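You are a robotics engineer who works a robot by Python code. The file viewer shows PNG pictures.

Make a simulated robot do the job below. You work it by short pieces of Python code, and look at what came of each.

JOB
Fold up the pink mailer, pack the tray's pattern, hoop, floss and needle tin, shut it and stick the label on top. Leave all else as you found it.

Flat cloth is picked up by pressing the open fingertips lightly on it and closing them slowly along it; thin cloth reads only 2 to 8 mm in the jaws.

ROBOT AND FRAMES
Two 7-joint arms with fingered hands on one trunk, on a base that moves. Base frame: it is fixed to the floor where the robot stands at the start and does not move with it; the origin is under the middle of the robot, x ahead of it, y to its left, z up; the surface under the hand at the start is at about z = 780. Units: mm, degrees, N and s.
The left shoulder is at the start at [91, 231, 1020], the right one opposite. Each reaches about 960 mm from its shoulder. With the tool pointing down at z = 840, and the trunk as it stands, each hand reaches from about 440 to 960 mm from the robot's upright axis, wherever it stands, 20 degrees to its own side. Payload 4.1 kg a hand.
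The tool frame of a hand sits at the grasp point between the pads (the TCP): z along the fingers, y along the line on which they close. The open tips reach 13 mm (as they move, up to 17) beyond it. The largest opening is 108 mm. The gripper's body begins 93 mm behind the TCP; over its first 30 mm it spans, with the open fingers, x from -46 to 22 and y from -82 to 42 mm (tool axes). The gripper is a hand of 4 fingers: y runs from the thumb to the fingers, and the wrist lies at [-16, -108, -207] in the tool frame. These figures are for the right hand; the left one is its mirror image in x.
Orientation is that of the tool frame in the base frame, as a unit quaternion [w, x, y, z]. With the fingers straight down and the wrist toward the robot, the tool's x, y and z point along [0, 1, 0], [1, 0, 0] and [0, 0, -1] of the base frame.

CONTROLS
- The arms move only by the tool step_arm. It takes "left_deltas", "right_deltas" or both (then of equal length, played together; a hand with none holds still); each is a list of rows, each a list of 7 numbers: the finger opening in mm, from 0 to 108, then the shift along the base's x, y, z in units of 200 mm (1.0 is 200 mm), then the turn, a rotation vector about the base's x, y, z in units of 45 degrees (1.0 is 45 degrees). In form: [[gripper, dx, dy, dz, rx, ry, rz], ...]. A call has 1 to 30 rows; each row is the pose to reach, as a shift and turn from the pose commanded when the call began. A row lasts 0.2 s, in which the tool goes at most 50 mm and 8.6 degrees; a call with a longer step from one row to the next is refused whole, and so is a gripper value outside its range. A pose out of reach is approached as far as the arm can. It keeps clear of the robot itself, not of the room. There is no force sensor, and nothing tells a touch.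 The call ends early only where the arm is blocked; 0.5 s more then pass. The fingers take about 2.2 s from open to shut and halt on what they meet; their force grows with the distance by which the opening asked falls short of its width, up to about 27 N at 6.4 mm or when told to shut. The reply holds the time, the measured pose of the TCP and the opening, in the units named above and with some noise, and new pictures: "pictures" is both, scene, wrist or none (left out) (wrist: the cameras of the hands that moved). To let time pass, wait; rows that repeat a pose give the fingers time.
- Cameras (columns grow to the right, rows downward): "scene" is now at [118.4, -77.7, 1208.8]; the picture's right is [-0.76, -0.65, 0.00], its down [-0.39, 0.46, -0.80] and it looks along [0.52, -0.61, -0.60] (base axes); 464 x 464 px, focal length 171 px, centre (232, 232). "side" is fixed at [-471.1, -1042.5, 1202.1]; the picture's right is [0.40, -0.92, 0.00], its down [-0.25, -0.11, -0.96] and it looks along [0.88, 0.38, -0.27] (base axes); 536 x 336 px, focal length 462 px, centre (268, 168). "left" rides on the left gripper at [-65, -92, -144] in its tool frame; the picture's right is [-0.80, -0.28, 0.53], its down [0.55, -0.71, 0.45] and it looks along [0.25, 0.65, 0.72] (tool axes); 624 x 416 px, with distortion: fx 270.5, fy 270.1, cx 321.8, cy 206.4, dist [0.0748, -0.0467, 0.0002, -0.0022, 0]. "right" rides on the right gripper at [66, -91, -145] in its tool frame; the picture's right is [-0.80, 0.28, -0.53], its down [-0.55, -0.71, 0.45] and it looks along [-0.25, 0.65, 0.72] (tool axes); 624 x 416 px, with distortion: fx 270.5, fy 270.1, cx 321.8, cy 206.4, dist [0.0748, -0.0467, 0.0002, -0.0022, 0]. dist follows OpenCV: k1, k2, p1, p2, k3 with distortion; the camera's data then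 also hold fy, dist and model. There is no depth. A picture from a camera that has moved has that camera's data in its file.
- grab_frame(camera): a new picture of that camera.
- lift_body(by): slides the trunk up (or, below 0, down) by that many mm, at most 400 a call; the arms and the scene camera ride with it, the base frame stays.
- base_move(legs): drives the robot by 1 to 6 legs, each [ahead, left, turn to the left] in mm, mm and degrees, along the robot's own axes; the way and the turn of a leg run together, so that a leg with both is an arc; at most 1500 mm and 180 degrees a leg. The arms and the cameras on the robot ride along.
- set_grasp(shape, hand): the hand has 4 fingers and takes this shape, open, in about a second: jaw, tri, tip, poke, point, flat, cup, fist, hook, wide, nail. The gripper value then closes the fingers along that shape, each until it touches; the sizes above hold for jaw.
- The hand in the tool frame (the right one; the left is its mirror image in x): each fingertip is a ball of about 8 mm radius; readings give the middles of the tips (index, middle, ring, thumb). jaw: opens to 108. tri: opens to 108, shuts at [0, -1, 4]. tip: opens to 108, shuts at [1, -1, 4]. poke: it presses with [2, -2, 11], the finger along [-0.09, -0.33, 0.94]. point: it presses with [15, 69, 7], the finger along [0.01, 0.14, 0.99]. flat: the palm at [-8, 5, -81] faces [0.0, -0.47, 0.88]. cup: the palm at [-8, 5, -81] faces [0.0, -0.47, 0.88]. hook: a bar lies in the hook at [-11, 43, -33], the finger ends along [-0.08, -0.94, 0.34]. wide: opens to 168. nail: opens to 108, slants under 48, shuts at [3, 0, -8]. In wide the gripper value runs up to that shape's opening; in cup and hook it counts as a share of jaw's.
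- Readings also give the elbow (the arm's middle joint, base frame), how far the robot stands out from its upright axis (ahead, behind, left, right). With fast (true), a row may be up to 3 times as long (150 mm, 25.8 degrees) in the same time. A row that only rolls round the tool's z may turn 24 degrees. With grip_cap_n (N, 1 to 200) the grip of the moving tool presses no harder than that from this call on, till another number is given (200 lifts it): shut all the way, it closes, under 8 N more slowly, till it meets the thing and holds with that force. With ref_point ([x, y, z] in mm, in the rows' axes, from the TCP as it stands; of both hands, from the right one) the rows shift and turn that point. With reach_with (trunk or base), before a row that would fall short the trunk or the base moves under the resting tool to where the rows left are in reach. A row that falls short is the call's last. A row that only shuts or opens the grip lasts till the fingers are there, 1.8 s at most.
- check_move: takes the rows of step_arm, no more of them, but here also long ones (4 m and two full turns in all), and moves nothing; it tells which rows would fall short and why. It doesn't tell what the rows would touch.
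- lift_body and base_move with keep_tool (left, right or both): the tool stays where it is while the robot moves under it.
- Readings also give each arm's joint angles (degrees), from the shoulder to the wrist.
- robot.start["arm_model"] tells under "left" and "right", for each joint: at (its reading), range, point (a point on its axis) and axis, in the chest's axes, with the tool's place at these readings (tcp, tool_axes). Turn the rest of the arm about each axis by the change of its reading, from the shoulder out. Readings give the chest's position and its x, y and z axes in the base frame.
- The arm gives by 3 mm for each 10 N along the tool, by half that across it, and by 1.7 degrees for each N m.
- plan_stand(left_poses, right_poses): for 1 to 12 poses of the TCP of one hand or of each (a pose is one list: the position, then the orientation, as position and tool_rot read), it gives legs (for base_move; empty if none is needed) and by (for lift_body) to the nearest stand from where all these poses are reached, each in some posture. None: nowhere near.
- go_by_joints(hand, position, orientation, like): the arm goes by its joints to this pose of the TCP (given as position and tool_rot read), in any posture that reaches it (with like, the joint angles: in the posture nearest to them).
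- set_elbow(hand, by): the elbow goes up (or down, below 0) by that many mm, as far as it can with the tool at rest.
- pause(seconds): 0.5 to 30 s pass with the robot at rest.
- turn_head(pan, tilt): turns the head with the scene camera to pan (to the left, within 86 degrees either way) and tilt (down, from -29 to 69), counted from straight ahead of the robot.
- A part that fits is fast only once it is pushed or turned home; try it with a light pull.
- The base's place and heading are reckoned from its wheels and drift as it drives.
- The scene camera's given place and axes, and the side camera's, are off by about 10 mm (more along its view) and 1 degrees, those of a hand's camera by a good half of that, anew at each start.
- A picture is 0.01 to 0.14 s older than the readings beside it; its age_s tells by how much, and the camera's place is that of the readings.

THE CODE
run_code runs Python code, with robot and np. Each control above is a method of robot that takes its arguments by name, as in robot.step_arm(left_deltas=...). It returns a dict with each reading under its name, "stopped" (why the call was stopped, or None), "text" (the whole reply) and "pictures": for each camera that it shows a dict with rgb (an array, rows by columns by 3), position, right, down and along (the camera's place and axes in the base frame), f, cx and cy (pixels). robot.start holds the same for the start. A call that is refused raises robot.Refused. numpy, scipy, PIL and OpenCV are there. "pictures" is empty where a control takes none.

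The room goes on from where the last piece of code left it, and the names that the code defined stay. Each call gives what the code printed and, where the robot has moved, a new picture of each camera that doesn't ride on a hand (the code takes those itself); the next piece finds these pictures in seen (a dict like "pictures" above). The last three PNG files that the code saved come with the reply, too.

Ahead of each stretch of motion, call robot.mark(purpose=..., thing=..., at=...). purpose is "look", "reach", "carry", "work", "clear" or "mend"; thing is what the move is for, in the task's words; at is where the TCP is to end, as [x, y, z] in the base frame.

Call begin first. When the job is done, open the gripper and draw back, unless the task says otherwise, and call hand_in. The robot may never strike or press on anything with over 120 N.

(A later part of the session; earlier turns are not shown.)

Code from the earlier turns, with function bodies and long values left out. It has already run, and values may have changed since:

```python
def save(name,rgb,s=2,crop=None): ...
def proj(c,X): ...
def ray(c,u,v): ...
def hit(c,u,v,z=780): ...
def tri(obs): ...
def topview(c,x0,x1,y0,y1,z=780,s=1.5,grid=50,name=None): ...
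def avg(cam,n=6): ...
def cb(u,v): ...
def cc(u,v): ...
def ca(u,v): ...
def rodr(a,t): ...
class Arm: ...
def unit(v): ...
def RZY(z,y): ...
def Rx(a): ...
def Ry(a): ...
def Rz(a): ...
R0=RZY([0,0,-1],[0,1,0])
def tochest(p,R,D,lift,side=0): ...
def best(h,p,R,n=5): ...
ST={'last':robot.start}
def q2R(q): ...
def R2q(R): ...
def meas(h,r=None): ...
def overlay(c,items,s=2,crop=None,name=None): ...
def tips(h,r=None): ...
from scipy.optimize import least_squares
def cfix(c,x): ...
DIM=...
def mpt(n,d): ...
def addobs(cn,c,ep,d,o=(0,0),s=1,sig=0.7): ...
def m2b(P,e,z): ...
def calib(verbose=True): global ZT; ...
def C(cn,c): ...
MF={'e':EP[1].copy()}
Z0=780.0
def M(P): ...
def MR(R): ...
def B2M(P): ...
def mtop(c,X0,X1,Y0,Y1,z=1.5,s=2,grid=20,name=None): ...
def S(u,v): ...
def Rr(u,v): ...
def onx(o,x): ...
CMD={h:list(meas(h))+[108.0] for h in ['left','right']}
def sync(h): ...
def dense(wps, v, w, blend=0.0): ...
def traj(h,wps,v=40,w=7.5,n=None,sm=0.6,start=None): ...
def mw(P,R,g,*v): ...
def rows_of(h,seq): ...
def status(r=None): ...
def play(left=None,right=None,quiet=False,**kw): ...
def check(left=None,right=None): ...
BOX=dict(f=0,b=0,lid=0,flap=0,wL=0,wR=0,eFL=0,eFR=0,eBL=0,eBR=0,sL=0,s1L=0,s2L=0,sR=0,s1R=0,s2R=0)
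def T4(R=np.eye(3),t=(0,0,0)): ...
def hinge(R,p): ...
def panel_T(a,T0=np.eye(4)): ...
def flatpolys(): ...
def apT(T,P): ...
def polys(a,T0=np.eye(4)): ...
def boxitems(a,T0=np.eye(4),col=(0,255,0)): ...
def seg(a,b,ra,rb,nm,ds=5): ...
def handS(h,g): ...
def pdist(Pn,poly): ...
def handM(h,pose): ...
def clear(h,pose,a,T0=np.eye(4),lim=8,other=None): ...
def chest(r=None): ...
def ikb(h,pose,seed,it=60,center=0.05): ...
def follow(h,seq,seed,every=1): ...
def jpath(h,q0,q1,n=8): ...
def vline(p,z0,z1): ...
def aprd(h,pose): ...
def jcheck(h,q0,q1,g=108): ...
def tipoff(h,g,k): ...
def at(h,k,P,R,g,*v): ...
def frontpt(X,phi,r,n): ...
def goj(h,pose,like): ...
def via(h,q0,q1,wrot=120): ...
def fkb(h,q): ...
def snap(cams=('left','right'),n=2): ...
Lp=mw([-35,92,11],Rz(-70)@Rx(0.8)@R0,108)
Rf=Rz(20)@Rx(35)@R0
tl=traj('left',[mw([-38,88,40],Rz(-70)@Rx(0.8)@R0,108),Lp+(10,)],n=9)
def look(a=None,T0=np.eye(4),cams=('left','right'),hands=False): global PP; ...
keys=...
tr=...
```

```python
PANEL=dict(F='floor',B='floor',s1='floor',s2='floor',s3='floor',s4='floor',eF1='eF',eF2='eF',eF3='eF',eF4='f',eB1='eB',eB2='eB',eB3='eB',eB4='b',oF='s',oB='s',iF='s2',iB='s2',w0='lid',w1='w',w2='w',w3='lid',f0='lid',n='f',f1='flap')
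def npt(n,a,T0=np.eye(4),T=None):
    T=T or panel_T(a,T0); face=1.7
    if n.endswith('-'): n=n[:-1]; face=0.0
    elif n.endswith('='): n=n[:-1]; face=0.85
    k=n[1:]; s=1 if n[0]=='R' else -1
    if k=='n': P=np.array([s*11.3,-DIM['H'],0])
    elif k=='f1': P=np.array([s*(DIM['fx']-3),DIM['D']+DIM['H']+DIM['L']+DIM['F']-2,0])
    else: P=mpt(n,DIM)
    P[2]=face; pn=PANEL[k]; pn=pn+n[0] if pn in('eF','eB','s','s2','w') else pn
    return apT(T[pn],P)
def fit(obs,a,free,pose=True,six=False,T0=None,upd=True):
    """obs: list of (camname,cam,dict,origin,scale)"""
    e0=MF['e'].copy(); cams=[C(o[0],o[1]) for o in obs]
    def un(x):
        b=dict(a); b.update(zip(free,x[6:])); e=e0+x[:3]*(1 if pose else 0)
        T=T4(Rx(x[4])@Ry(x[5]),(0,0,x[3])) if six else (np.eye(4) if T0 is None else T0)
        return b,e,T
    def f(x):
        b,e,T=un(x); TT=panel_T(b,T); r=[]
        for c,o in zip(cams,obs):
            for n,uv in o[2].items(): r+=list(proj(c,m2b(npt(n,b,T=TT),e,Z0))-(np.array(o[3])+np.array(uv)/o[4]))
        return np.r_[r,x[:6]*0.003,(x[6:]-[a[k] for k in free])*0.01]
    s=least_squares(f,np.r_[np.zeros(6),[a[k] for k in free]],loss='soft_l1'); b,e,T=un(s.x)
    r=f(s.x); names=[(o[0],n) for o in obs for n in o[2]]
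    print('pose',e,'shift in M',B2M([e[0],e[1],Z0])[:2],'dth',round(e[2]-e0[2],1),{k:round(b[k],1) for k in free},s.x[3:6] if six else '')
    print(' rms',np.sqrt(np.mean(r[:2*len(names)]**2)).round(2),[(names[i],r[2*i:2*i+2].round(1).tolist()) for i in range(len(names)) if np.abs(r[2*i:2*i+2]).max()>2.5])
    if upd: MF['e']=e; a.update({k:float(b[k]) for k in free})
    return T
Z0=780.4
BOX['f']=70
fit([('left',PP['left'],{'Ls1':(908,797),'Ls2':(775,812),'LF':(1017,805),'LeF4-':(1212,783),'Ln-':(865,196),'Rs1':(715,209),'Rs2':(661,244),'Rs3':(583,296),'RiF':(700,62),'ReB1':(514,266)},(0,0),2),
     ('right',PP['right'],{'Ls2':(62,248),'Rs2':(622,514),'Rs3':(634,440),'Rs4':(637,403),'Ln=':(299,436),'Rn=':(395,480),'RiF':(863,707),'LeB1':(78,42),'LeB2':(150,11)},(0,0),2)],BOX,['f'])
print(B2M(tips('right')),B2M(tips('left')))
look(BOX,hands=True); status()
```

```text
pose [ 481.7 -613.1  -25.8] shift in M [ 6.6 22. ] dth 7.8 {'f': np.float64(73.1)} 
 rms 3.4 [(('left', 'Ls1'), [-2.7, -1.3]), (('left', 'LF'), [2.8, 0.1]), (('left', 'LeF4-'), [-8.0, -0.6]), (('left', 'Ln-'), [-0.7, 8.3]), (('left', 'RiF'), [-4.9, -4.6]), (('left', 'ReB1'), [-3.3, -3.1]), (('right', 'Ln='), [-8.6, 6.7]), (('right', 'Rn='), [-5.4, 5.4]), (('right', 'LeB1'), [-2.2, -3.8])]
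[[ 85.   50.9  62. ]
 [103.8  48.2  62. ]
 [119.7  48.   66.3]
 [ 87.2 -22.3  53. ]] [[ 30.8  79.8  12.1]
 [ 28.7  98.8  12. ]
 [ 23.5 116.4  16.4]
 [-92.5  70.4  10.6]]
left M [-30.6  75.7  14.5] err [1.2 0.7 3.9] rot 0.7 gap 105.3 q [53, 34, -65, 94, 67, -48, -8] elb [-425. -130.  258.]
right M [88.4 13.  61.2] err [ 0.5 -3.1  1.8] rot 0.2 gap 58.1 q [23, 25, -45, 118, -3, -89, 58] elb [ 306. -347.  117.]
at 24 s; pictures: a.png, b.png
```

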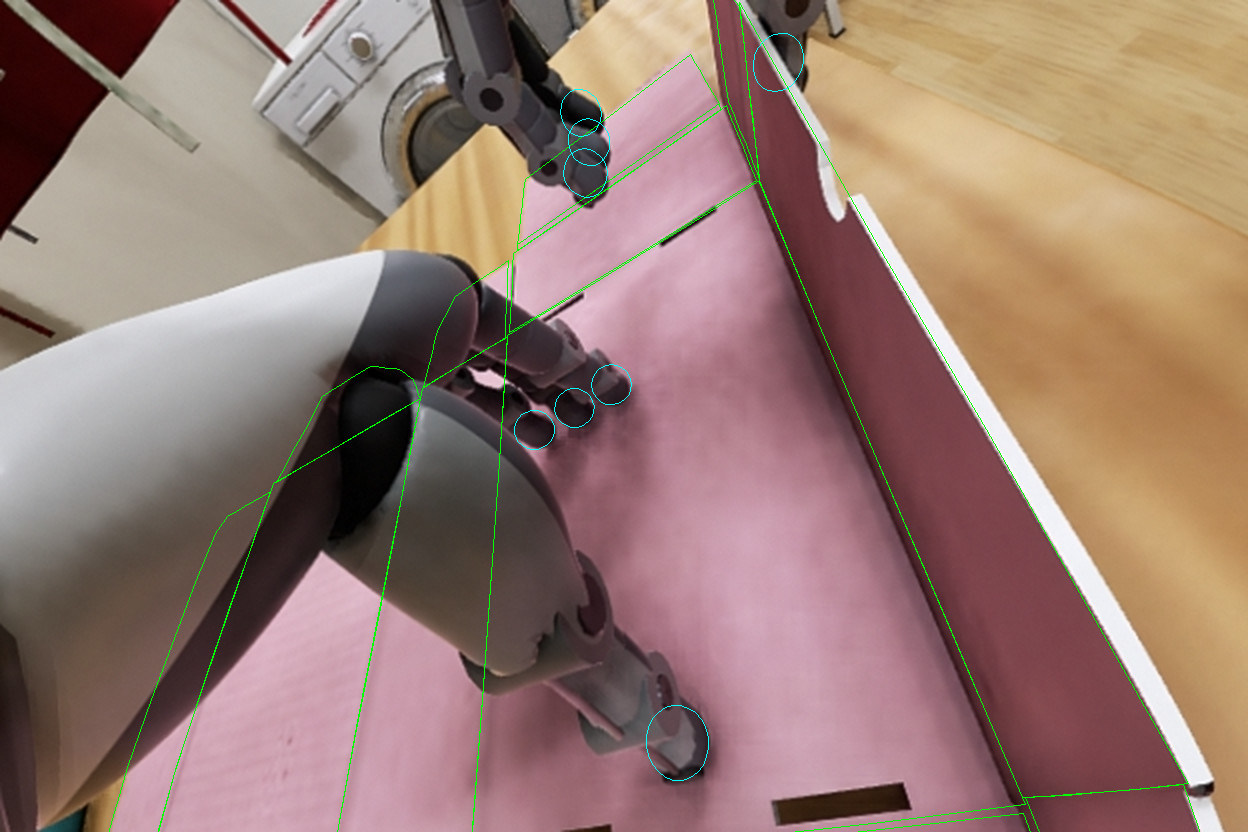

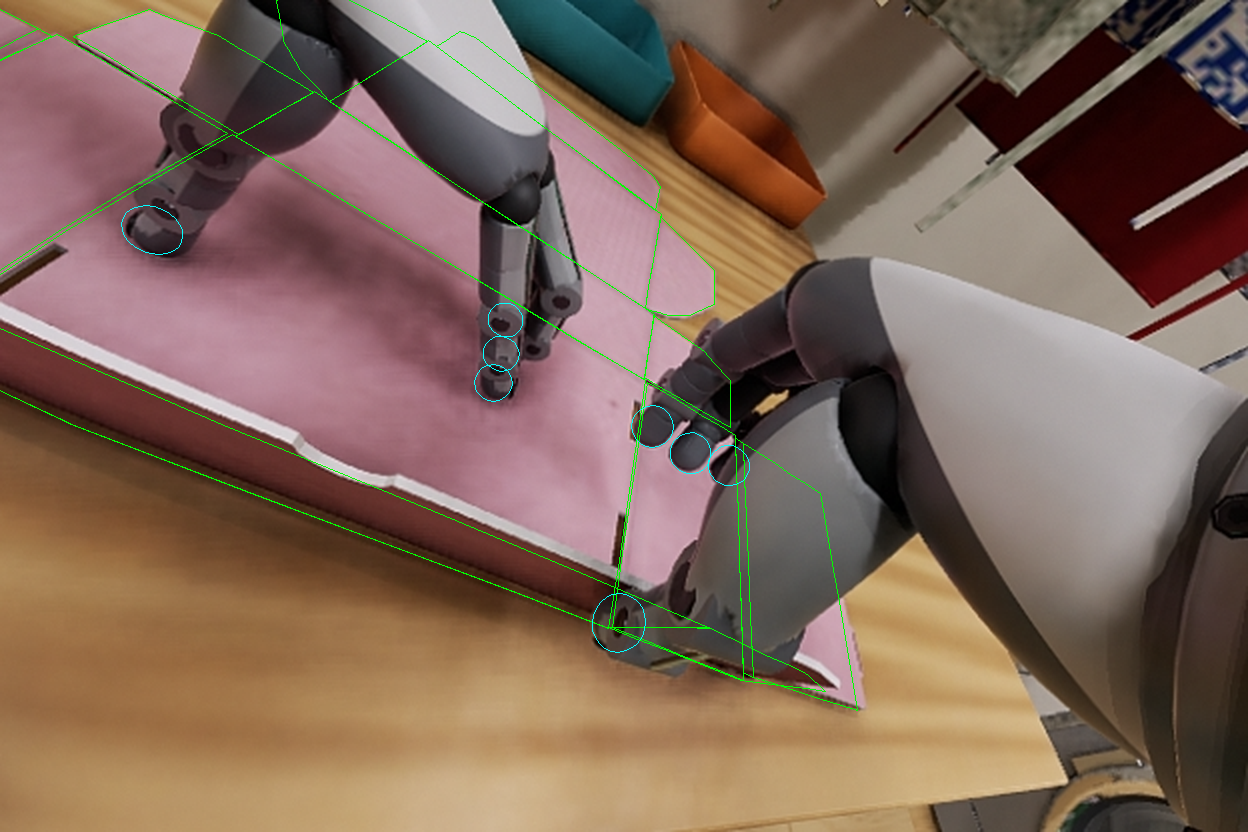

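```python
r=robot.pause(seconds=0.8); ST['last']=r; status(); print(r['right_fingertips'],r['left_fingertips'])
look(None,cams=('left','right','side'))
save('a.png',PP['left']['rgb'],5,(240,0,500,220))
```

```text
left M [-30.5  75.6  14.9] err [1.3 0.7 4.3] rot 0.8 gap 107.9 q [53, 34, -65, 94, 67, -48, -8] elb [-428. -132.  261.]
right M [88.2 13.2 61.3] err [ 0.3 -2.8  1.9] rot 0.2 gap 58.6 q [23, 25, -46, 118, -3, -89, 58] elb [ 306. -347.  117.]
[[8.4, 36.9, 4.3], [-10.6, 36.7, 4.2], [-26.4, 39.2, 0.2], [-4.4, -36.8, 3.1]] [[-9.1, 60.8, 3.7], [9.1, 61.8, 4.7], [28.2, 61.6, -0.2], [7.2, -61.3, 1.5]]
at 24 s; pictures: scene, side, b.png, c.png, a.png
```

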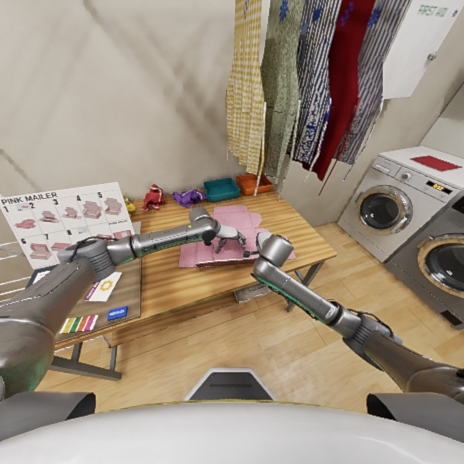

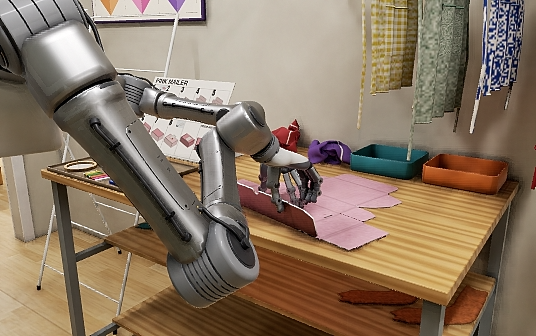

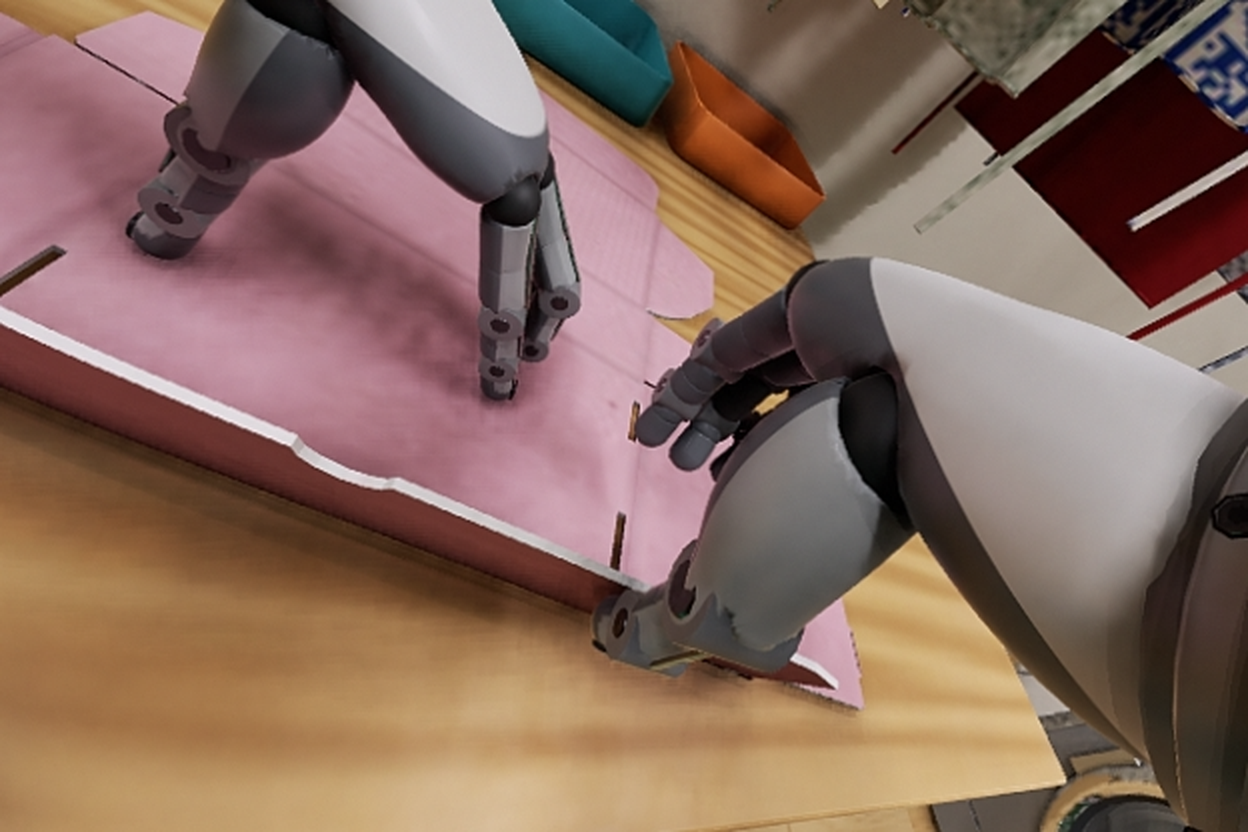

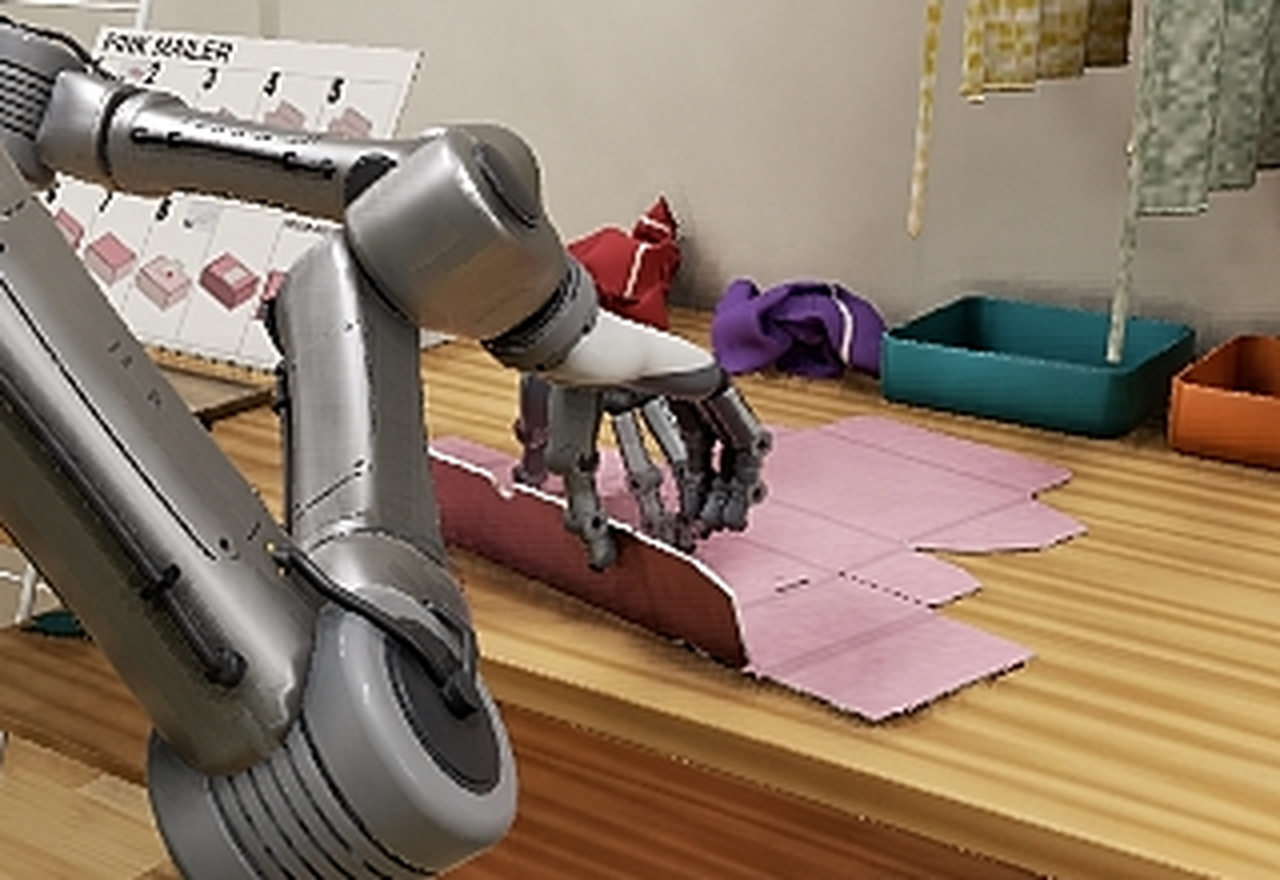

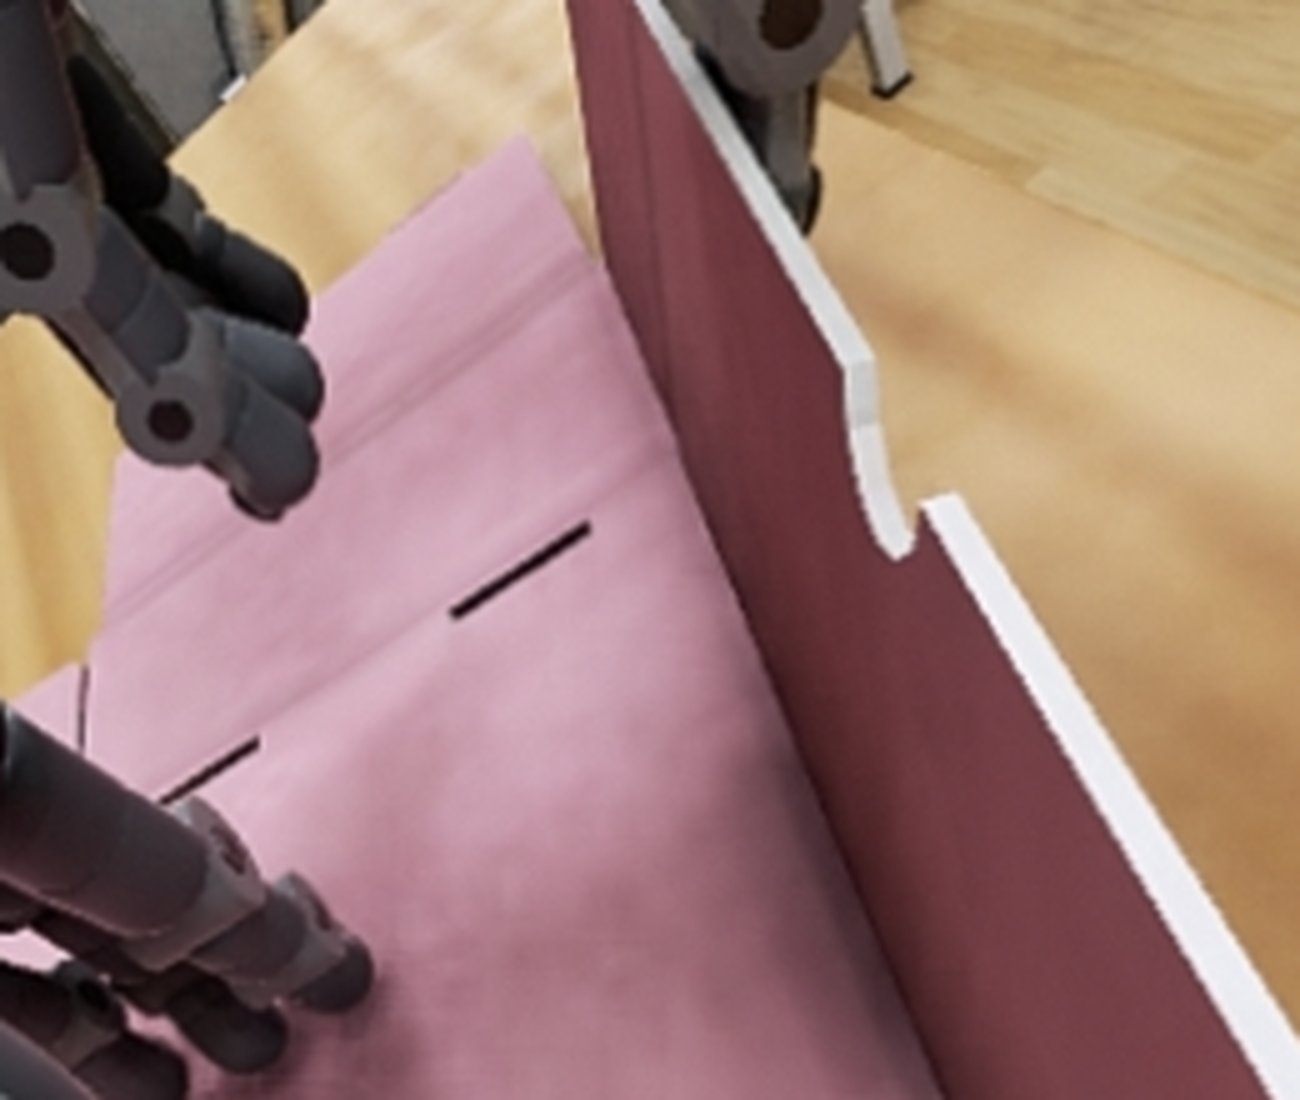

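```python
def hold(h,n): return [tuple(CMD[h])]*n
def shift(h,d,g=None,*v): return (CMD[h][0]+MR(np.eye(3))@np.array(d,float),CMD[h][1],CMD[h][2] if g is None else g)+v
def curR(h): return MR(np.eye(3)).T@CMD[h][1]
tl=traj('left',[shift('left',[0,0,-4.5])],n=2)
tr=hold('right',2)+traj('right',[at('right','thumb',frontpt(X,phi,r_,n_),Rz(psi)@Rx(pit)@R0,60) for X,phi,r_,n_,pit,psi in [(87,88,56,8,8,-5),(86,100,56,8,6,-3)]],v=8,w=5)
robot.mark(purpose='work',thing='front wall of the pink mailer',at=list(map(float,tr[-1][0])))
play(left=tl,right=tr); print(ST['last']['right_fingertips'],ST['last']['left_fingertips'])
look(dict(BOX,f=100),hands=True)
```

```text
left M [-30.6  76.7  12.7] err [1.3 1.8 6.6] rot 1.0 gap 105.5 q [53, 34, -65, 94, 66, -48, -9] elb [-425. -130.  259.]
right M [84.  37.2 65.5] err [-0.5 -1.9 -0.5] rot 0.2 gap 59.7 q [27, 26, -44, 115, 4, -86, 54] elb [ 304. -326.  128.]
[[8.4, 36.9, 4.3], [-10.6, 36.7, 4.2], [-26.4, 39.2, 0.2], [-3.6, -39.2, 1.3]] [[-9.1, 60.8, 3.7], [10.4, 61.6, 4.4], [28.2, 61.6, -0.2], [7.2, -61.3, 1.5]]
at 26 s; pictures: scene, side, a.png, b.png
```

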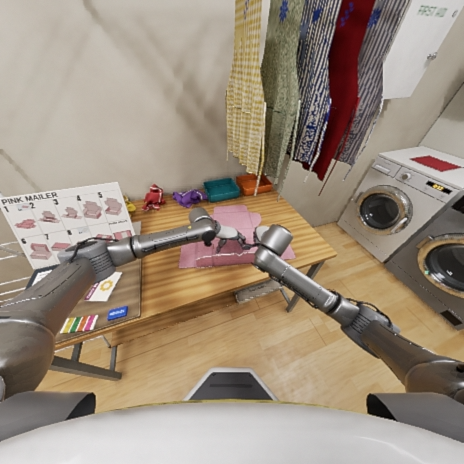

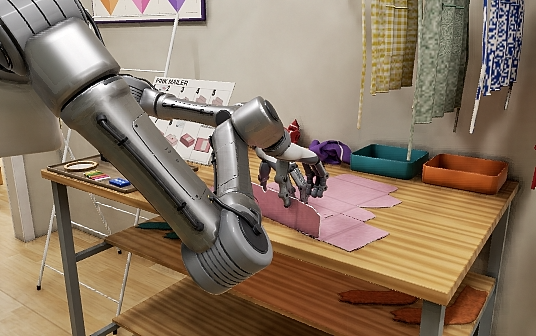

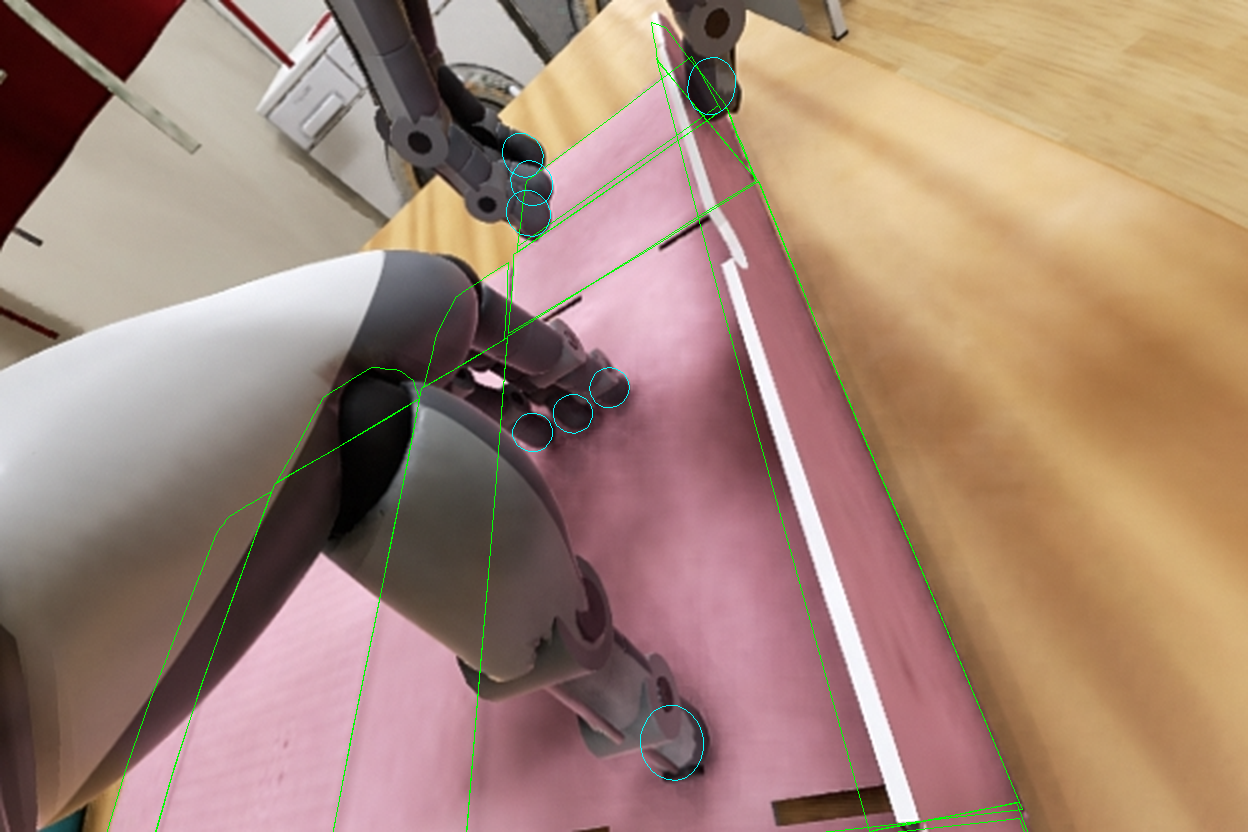

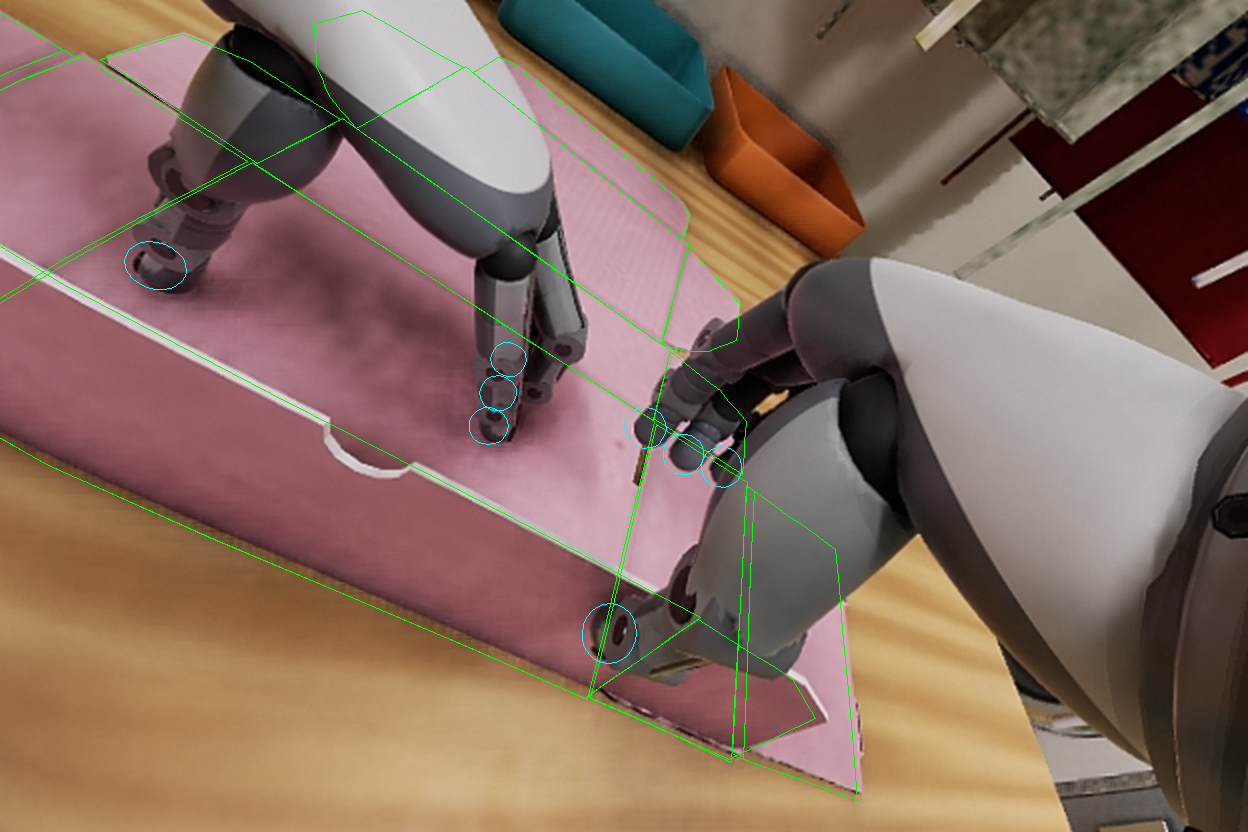

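```python
tr=traj('right',[at('right','thumb',frontpt(X,phi,r_,n_),Rz(psi)@Rx(pit)@R0,60) for X,phi,r_,n_,pit,psi in [(85,113,56,8,4,-2),(84,126,56,8,2,0)]],v=8,w=5)
robot.mark(purpose='work',thing='front wall of the pink mailer',at=list(map(float,tr[-1][0])))
play(right=tr); print(ST['last']['right_fingertips'])
PA=snap(); overlay(C('left',PA['left']),boxitems(dict(BOX,f=120)),2,None,'c.png')
tr=traj('right',[at('right','thumb',frontpt(X,phi,r_,n_),Rz(psi)@Rx(pit)@R0,60) for X,phi,r_,n_,pit,psi in [(84,105,56,10,1,0),(84,80,54,12,0,0)]],v=14,w=5)
play(right=tr); print(ST['last']['right_fingertips'])
look(dict(BOX,f=90),hands=True)
```

```text
left M [-30.3  76.6  12.9] err [1.5 1.7 6.8] rot 1.2 gap 103.5 q [53, 34, -65, 94, 66, -48, -9] elb [-429. -130.  258.]
right M [79.9 62.  57.4] err [-0.6 -2.1  0.6] rot 0.3 gap 59.4 q [31, 25, -43, 109, 11, -85, 50] elb [ 301. -296.  146.]
[[8.4, 36.9, 4.3], [-10.6, 36.7, 4.2], [-26.4, 39.2, 0.2], [-4.3, -37.9, 2.6]]
left M [-30.4  76.4  12.9] err [1.4 1.4 6.8] rot 1.2 gap 103.5 q [53, 34, -65, 94, 66, -48, -9] elb [-425. -129.  263.]
right M [79.6 16.5 56.4] err [-1.  -0.2 -0.2] rot 0.2 gap 59.7 q [27, 26, -44, 117, 10, -90, 52] elb [ 310. -323.  132.]
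[[8.4, 36.9, 4.3], [-10.6, 36.7, 4.2], [-26.4, 39.2, 0.2], [-4.3, -37.9, 2.6]]
at 29 s; pictures: scene, side, c.png, a.png, b.png
```

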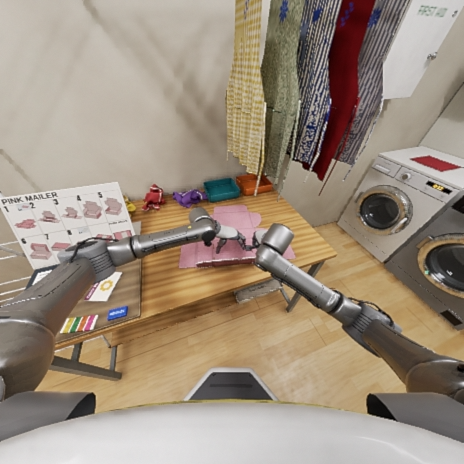

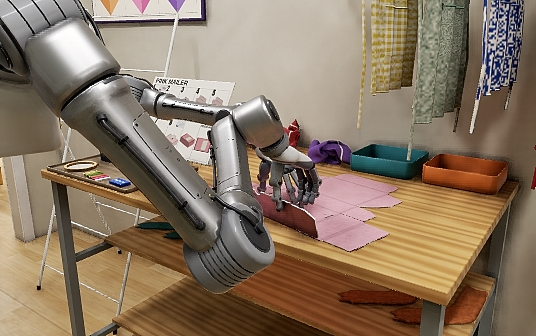

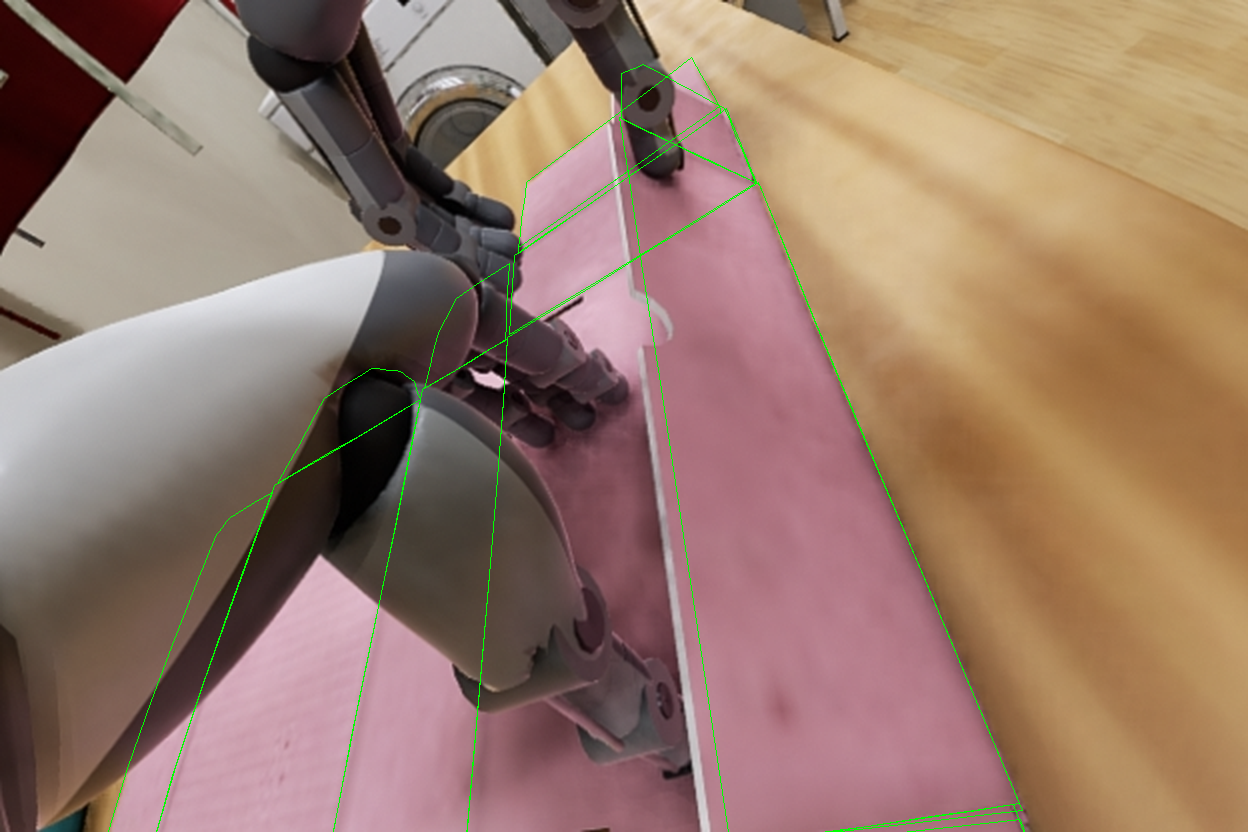

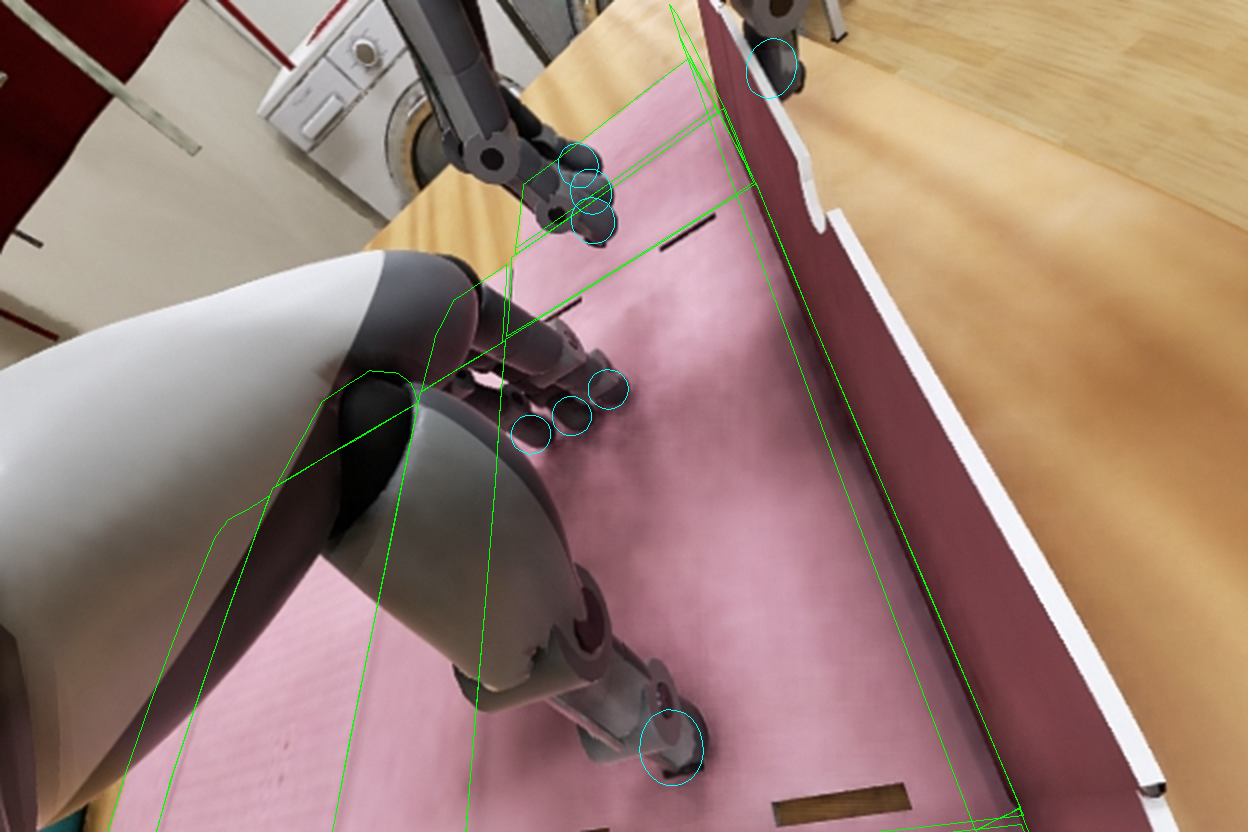

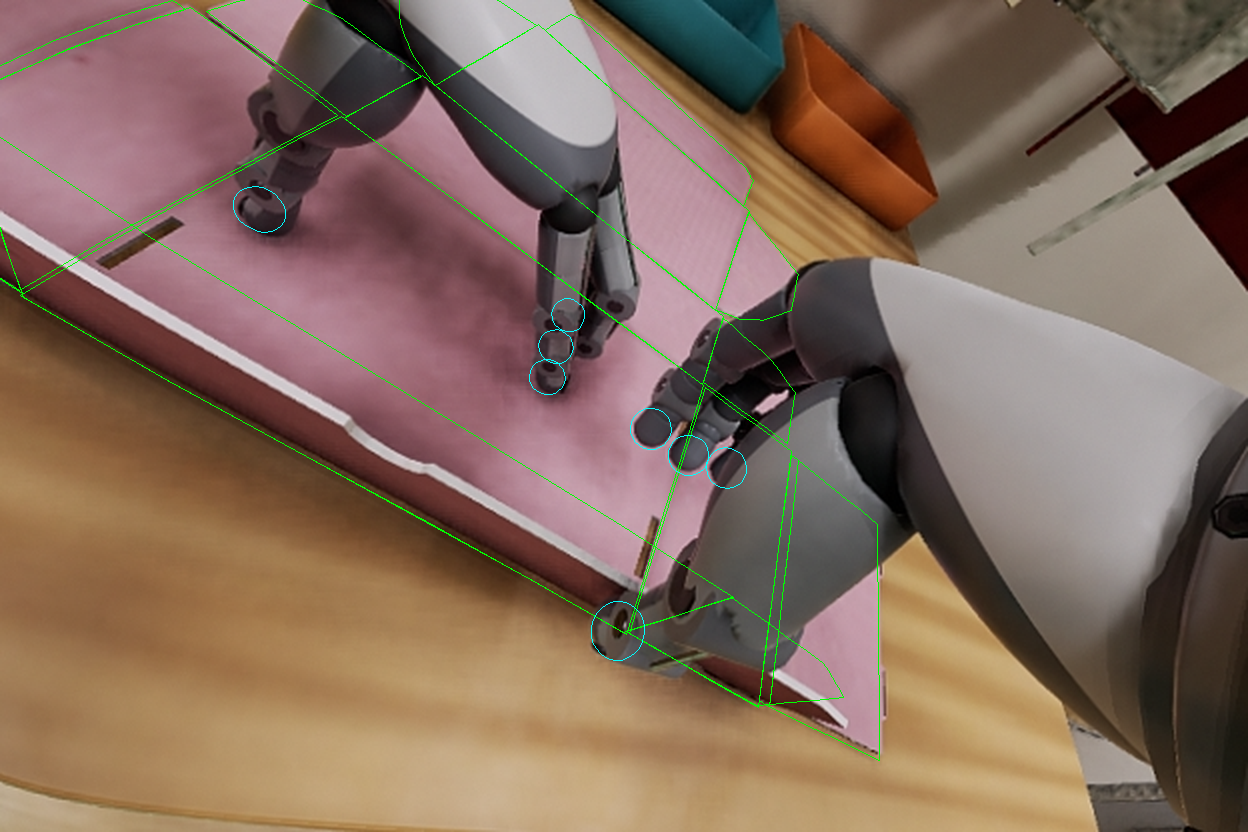

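```python
def panel_T(a,T0=np.eye(4)):
    d=DIM; W,D,H=d['W'],d['D'],d['H']; zc=ZC
    T={'floor':T0}
    T['f']=T0@hinge(Rx(-a['f']),[0,YF,zc]); T['b']=T0@hinge(Rx(a['b']),[0,D-YF,zc])
    T['lid']=T['b']@hinge(Rx(a['lid']),[0,D+H+.5,zc]); T['flap']=T['lid']@hinge(Rx(a['flap']),[0,D+H+d['L']+1,zc])
    for S_,s in [('L',-1),('R',1)]:
        T['w'+S_]=T['lid']@hinge(Ry(-s*a['w'+S_]),[s*(d['lx']-1),0,zc])
        T['eF'+S_]=T['f']@hinge(Ry(-s*a['eF'+S_]),[s*(d['ehx']-.5),0,zc]); T['eB'+S_]=T['b']@hinge(Ry(-s*a['eB'+S_]),[s*(d['ehx']-.5),0,zc])
        T['s'+S_]=T0@hinge(Ry(-s*a['s'+S_]),[s*(W+1.3),0,zc]); T['s1'+S_]=T['s'+S_]@hinge(Ry(-s*a['s1'+S_]),[s*(d['so']-1.3),0,zc]); T['s2'+S_]=T['s1'+S_]@hinge(Ry(-s*a['s2'+S_]),[s*(d['so']+5),0,zc])
    return T
ZC=1.7; YF=1.0
tr=traj('right',[at('right','thumb',frontpt(84,62,54,13),R0,60)],v=14)
play(right=tr)
look(dict(BOX,f=70),hands=True)
```

```text
left M [-30.4  76.4  12.8] err [1.4 1.4 6.7] rot 1.1 gap 103.7 q [53, 34, -65, 94, 67, -48, -9] elb [-425. -129.  263.]
right M [80.  -0.4 45.7] err [-0.6 -1.4 -1.4] rot 0.2 gap 60.2 q [25, 26, -44, 118, 8, -90, 52] elb [ 312. -338.  125.]
at 30 s; pictures: scene, side, a.png, b.png
```

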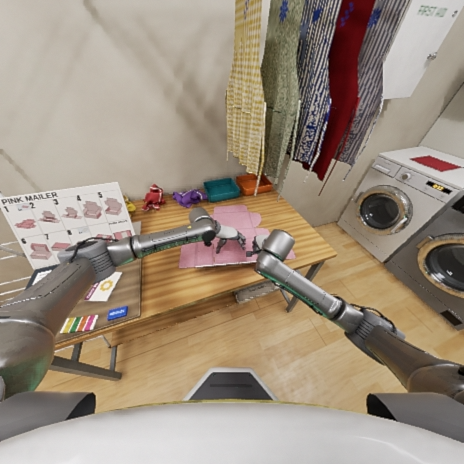

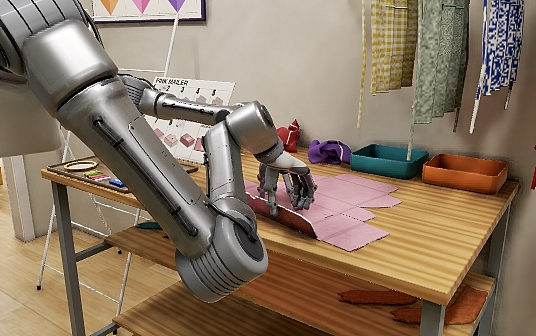

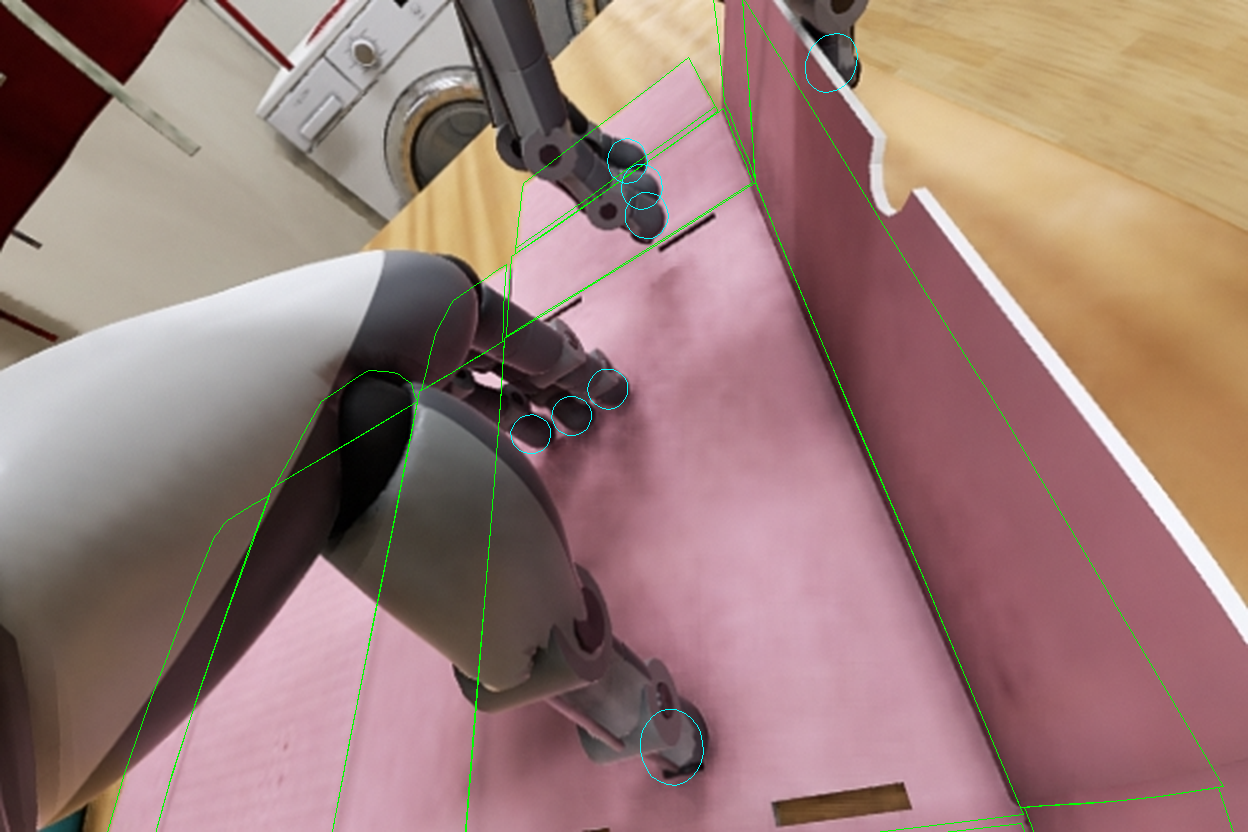

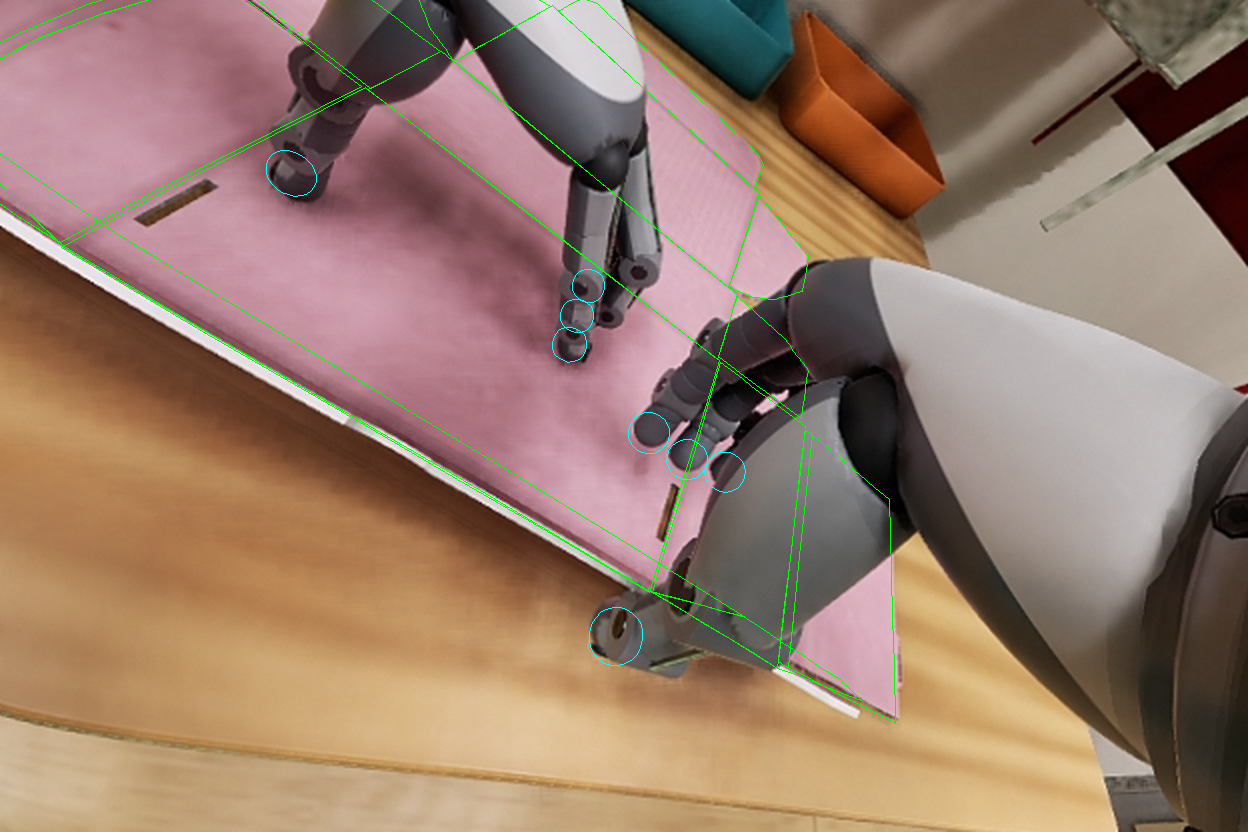

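```python
BOX['f']=59
fit([('left',PP['left'],{'Ls1':(908,797),'Ls2':(775,812),'LF':(1017,805),'Ln-':(926,189),'Rn-':(885,134),'Rs1':(714,215),'Rs2':(660,249),'Rs3':(581,299),'RiF':(697,66),'ReB1':(513,269)},(0,0),2),
     ('right',PP['right'],{'Ls1':(139,222),'Ls2':(212,183),'Rs2':(676,486),'Rs1':(661,540),'Ln=':(348,421),'RiF':(899,716)},(0,0),2)],BOX,['f'])
t=B2M(tips('right'))[3]; T=panel_T(BOX)['f']; print(t,apT(np.linalg.inv(T),t))
overlay(C('left',PP['left']),boxitems(BOX),7,(350,0,500,130),'a.png')
overlay(C('right',PP['right']),boxitems(BOX),6,(240,230,470,380),'b.png')
save('c.png',PP['side']['rgb'],10,(245,160,345,250))
```

```text
pose [ 481.2 -614.4  -25.3] shift in M [1.4 0.1] dth 0.5 {'f': np.float64(61.0)} 
 rms 2.25 [(('left', 'Ls1'), [-3.9, -0.4]), (('left', 'RiF'), [-6.6, -4.2]), (('left', 'ReB1'), [-4.9, -2.2]), (('right', 'Ln='), [-3.8, 1.8])]
[ 82.6 -39.1  43. ] [ 82.6 -54.5 -13.3]
at 30 s; pictures: a.png, b.png, c.png
```

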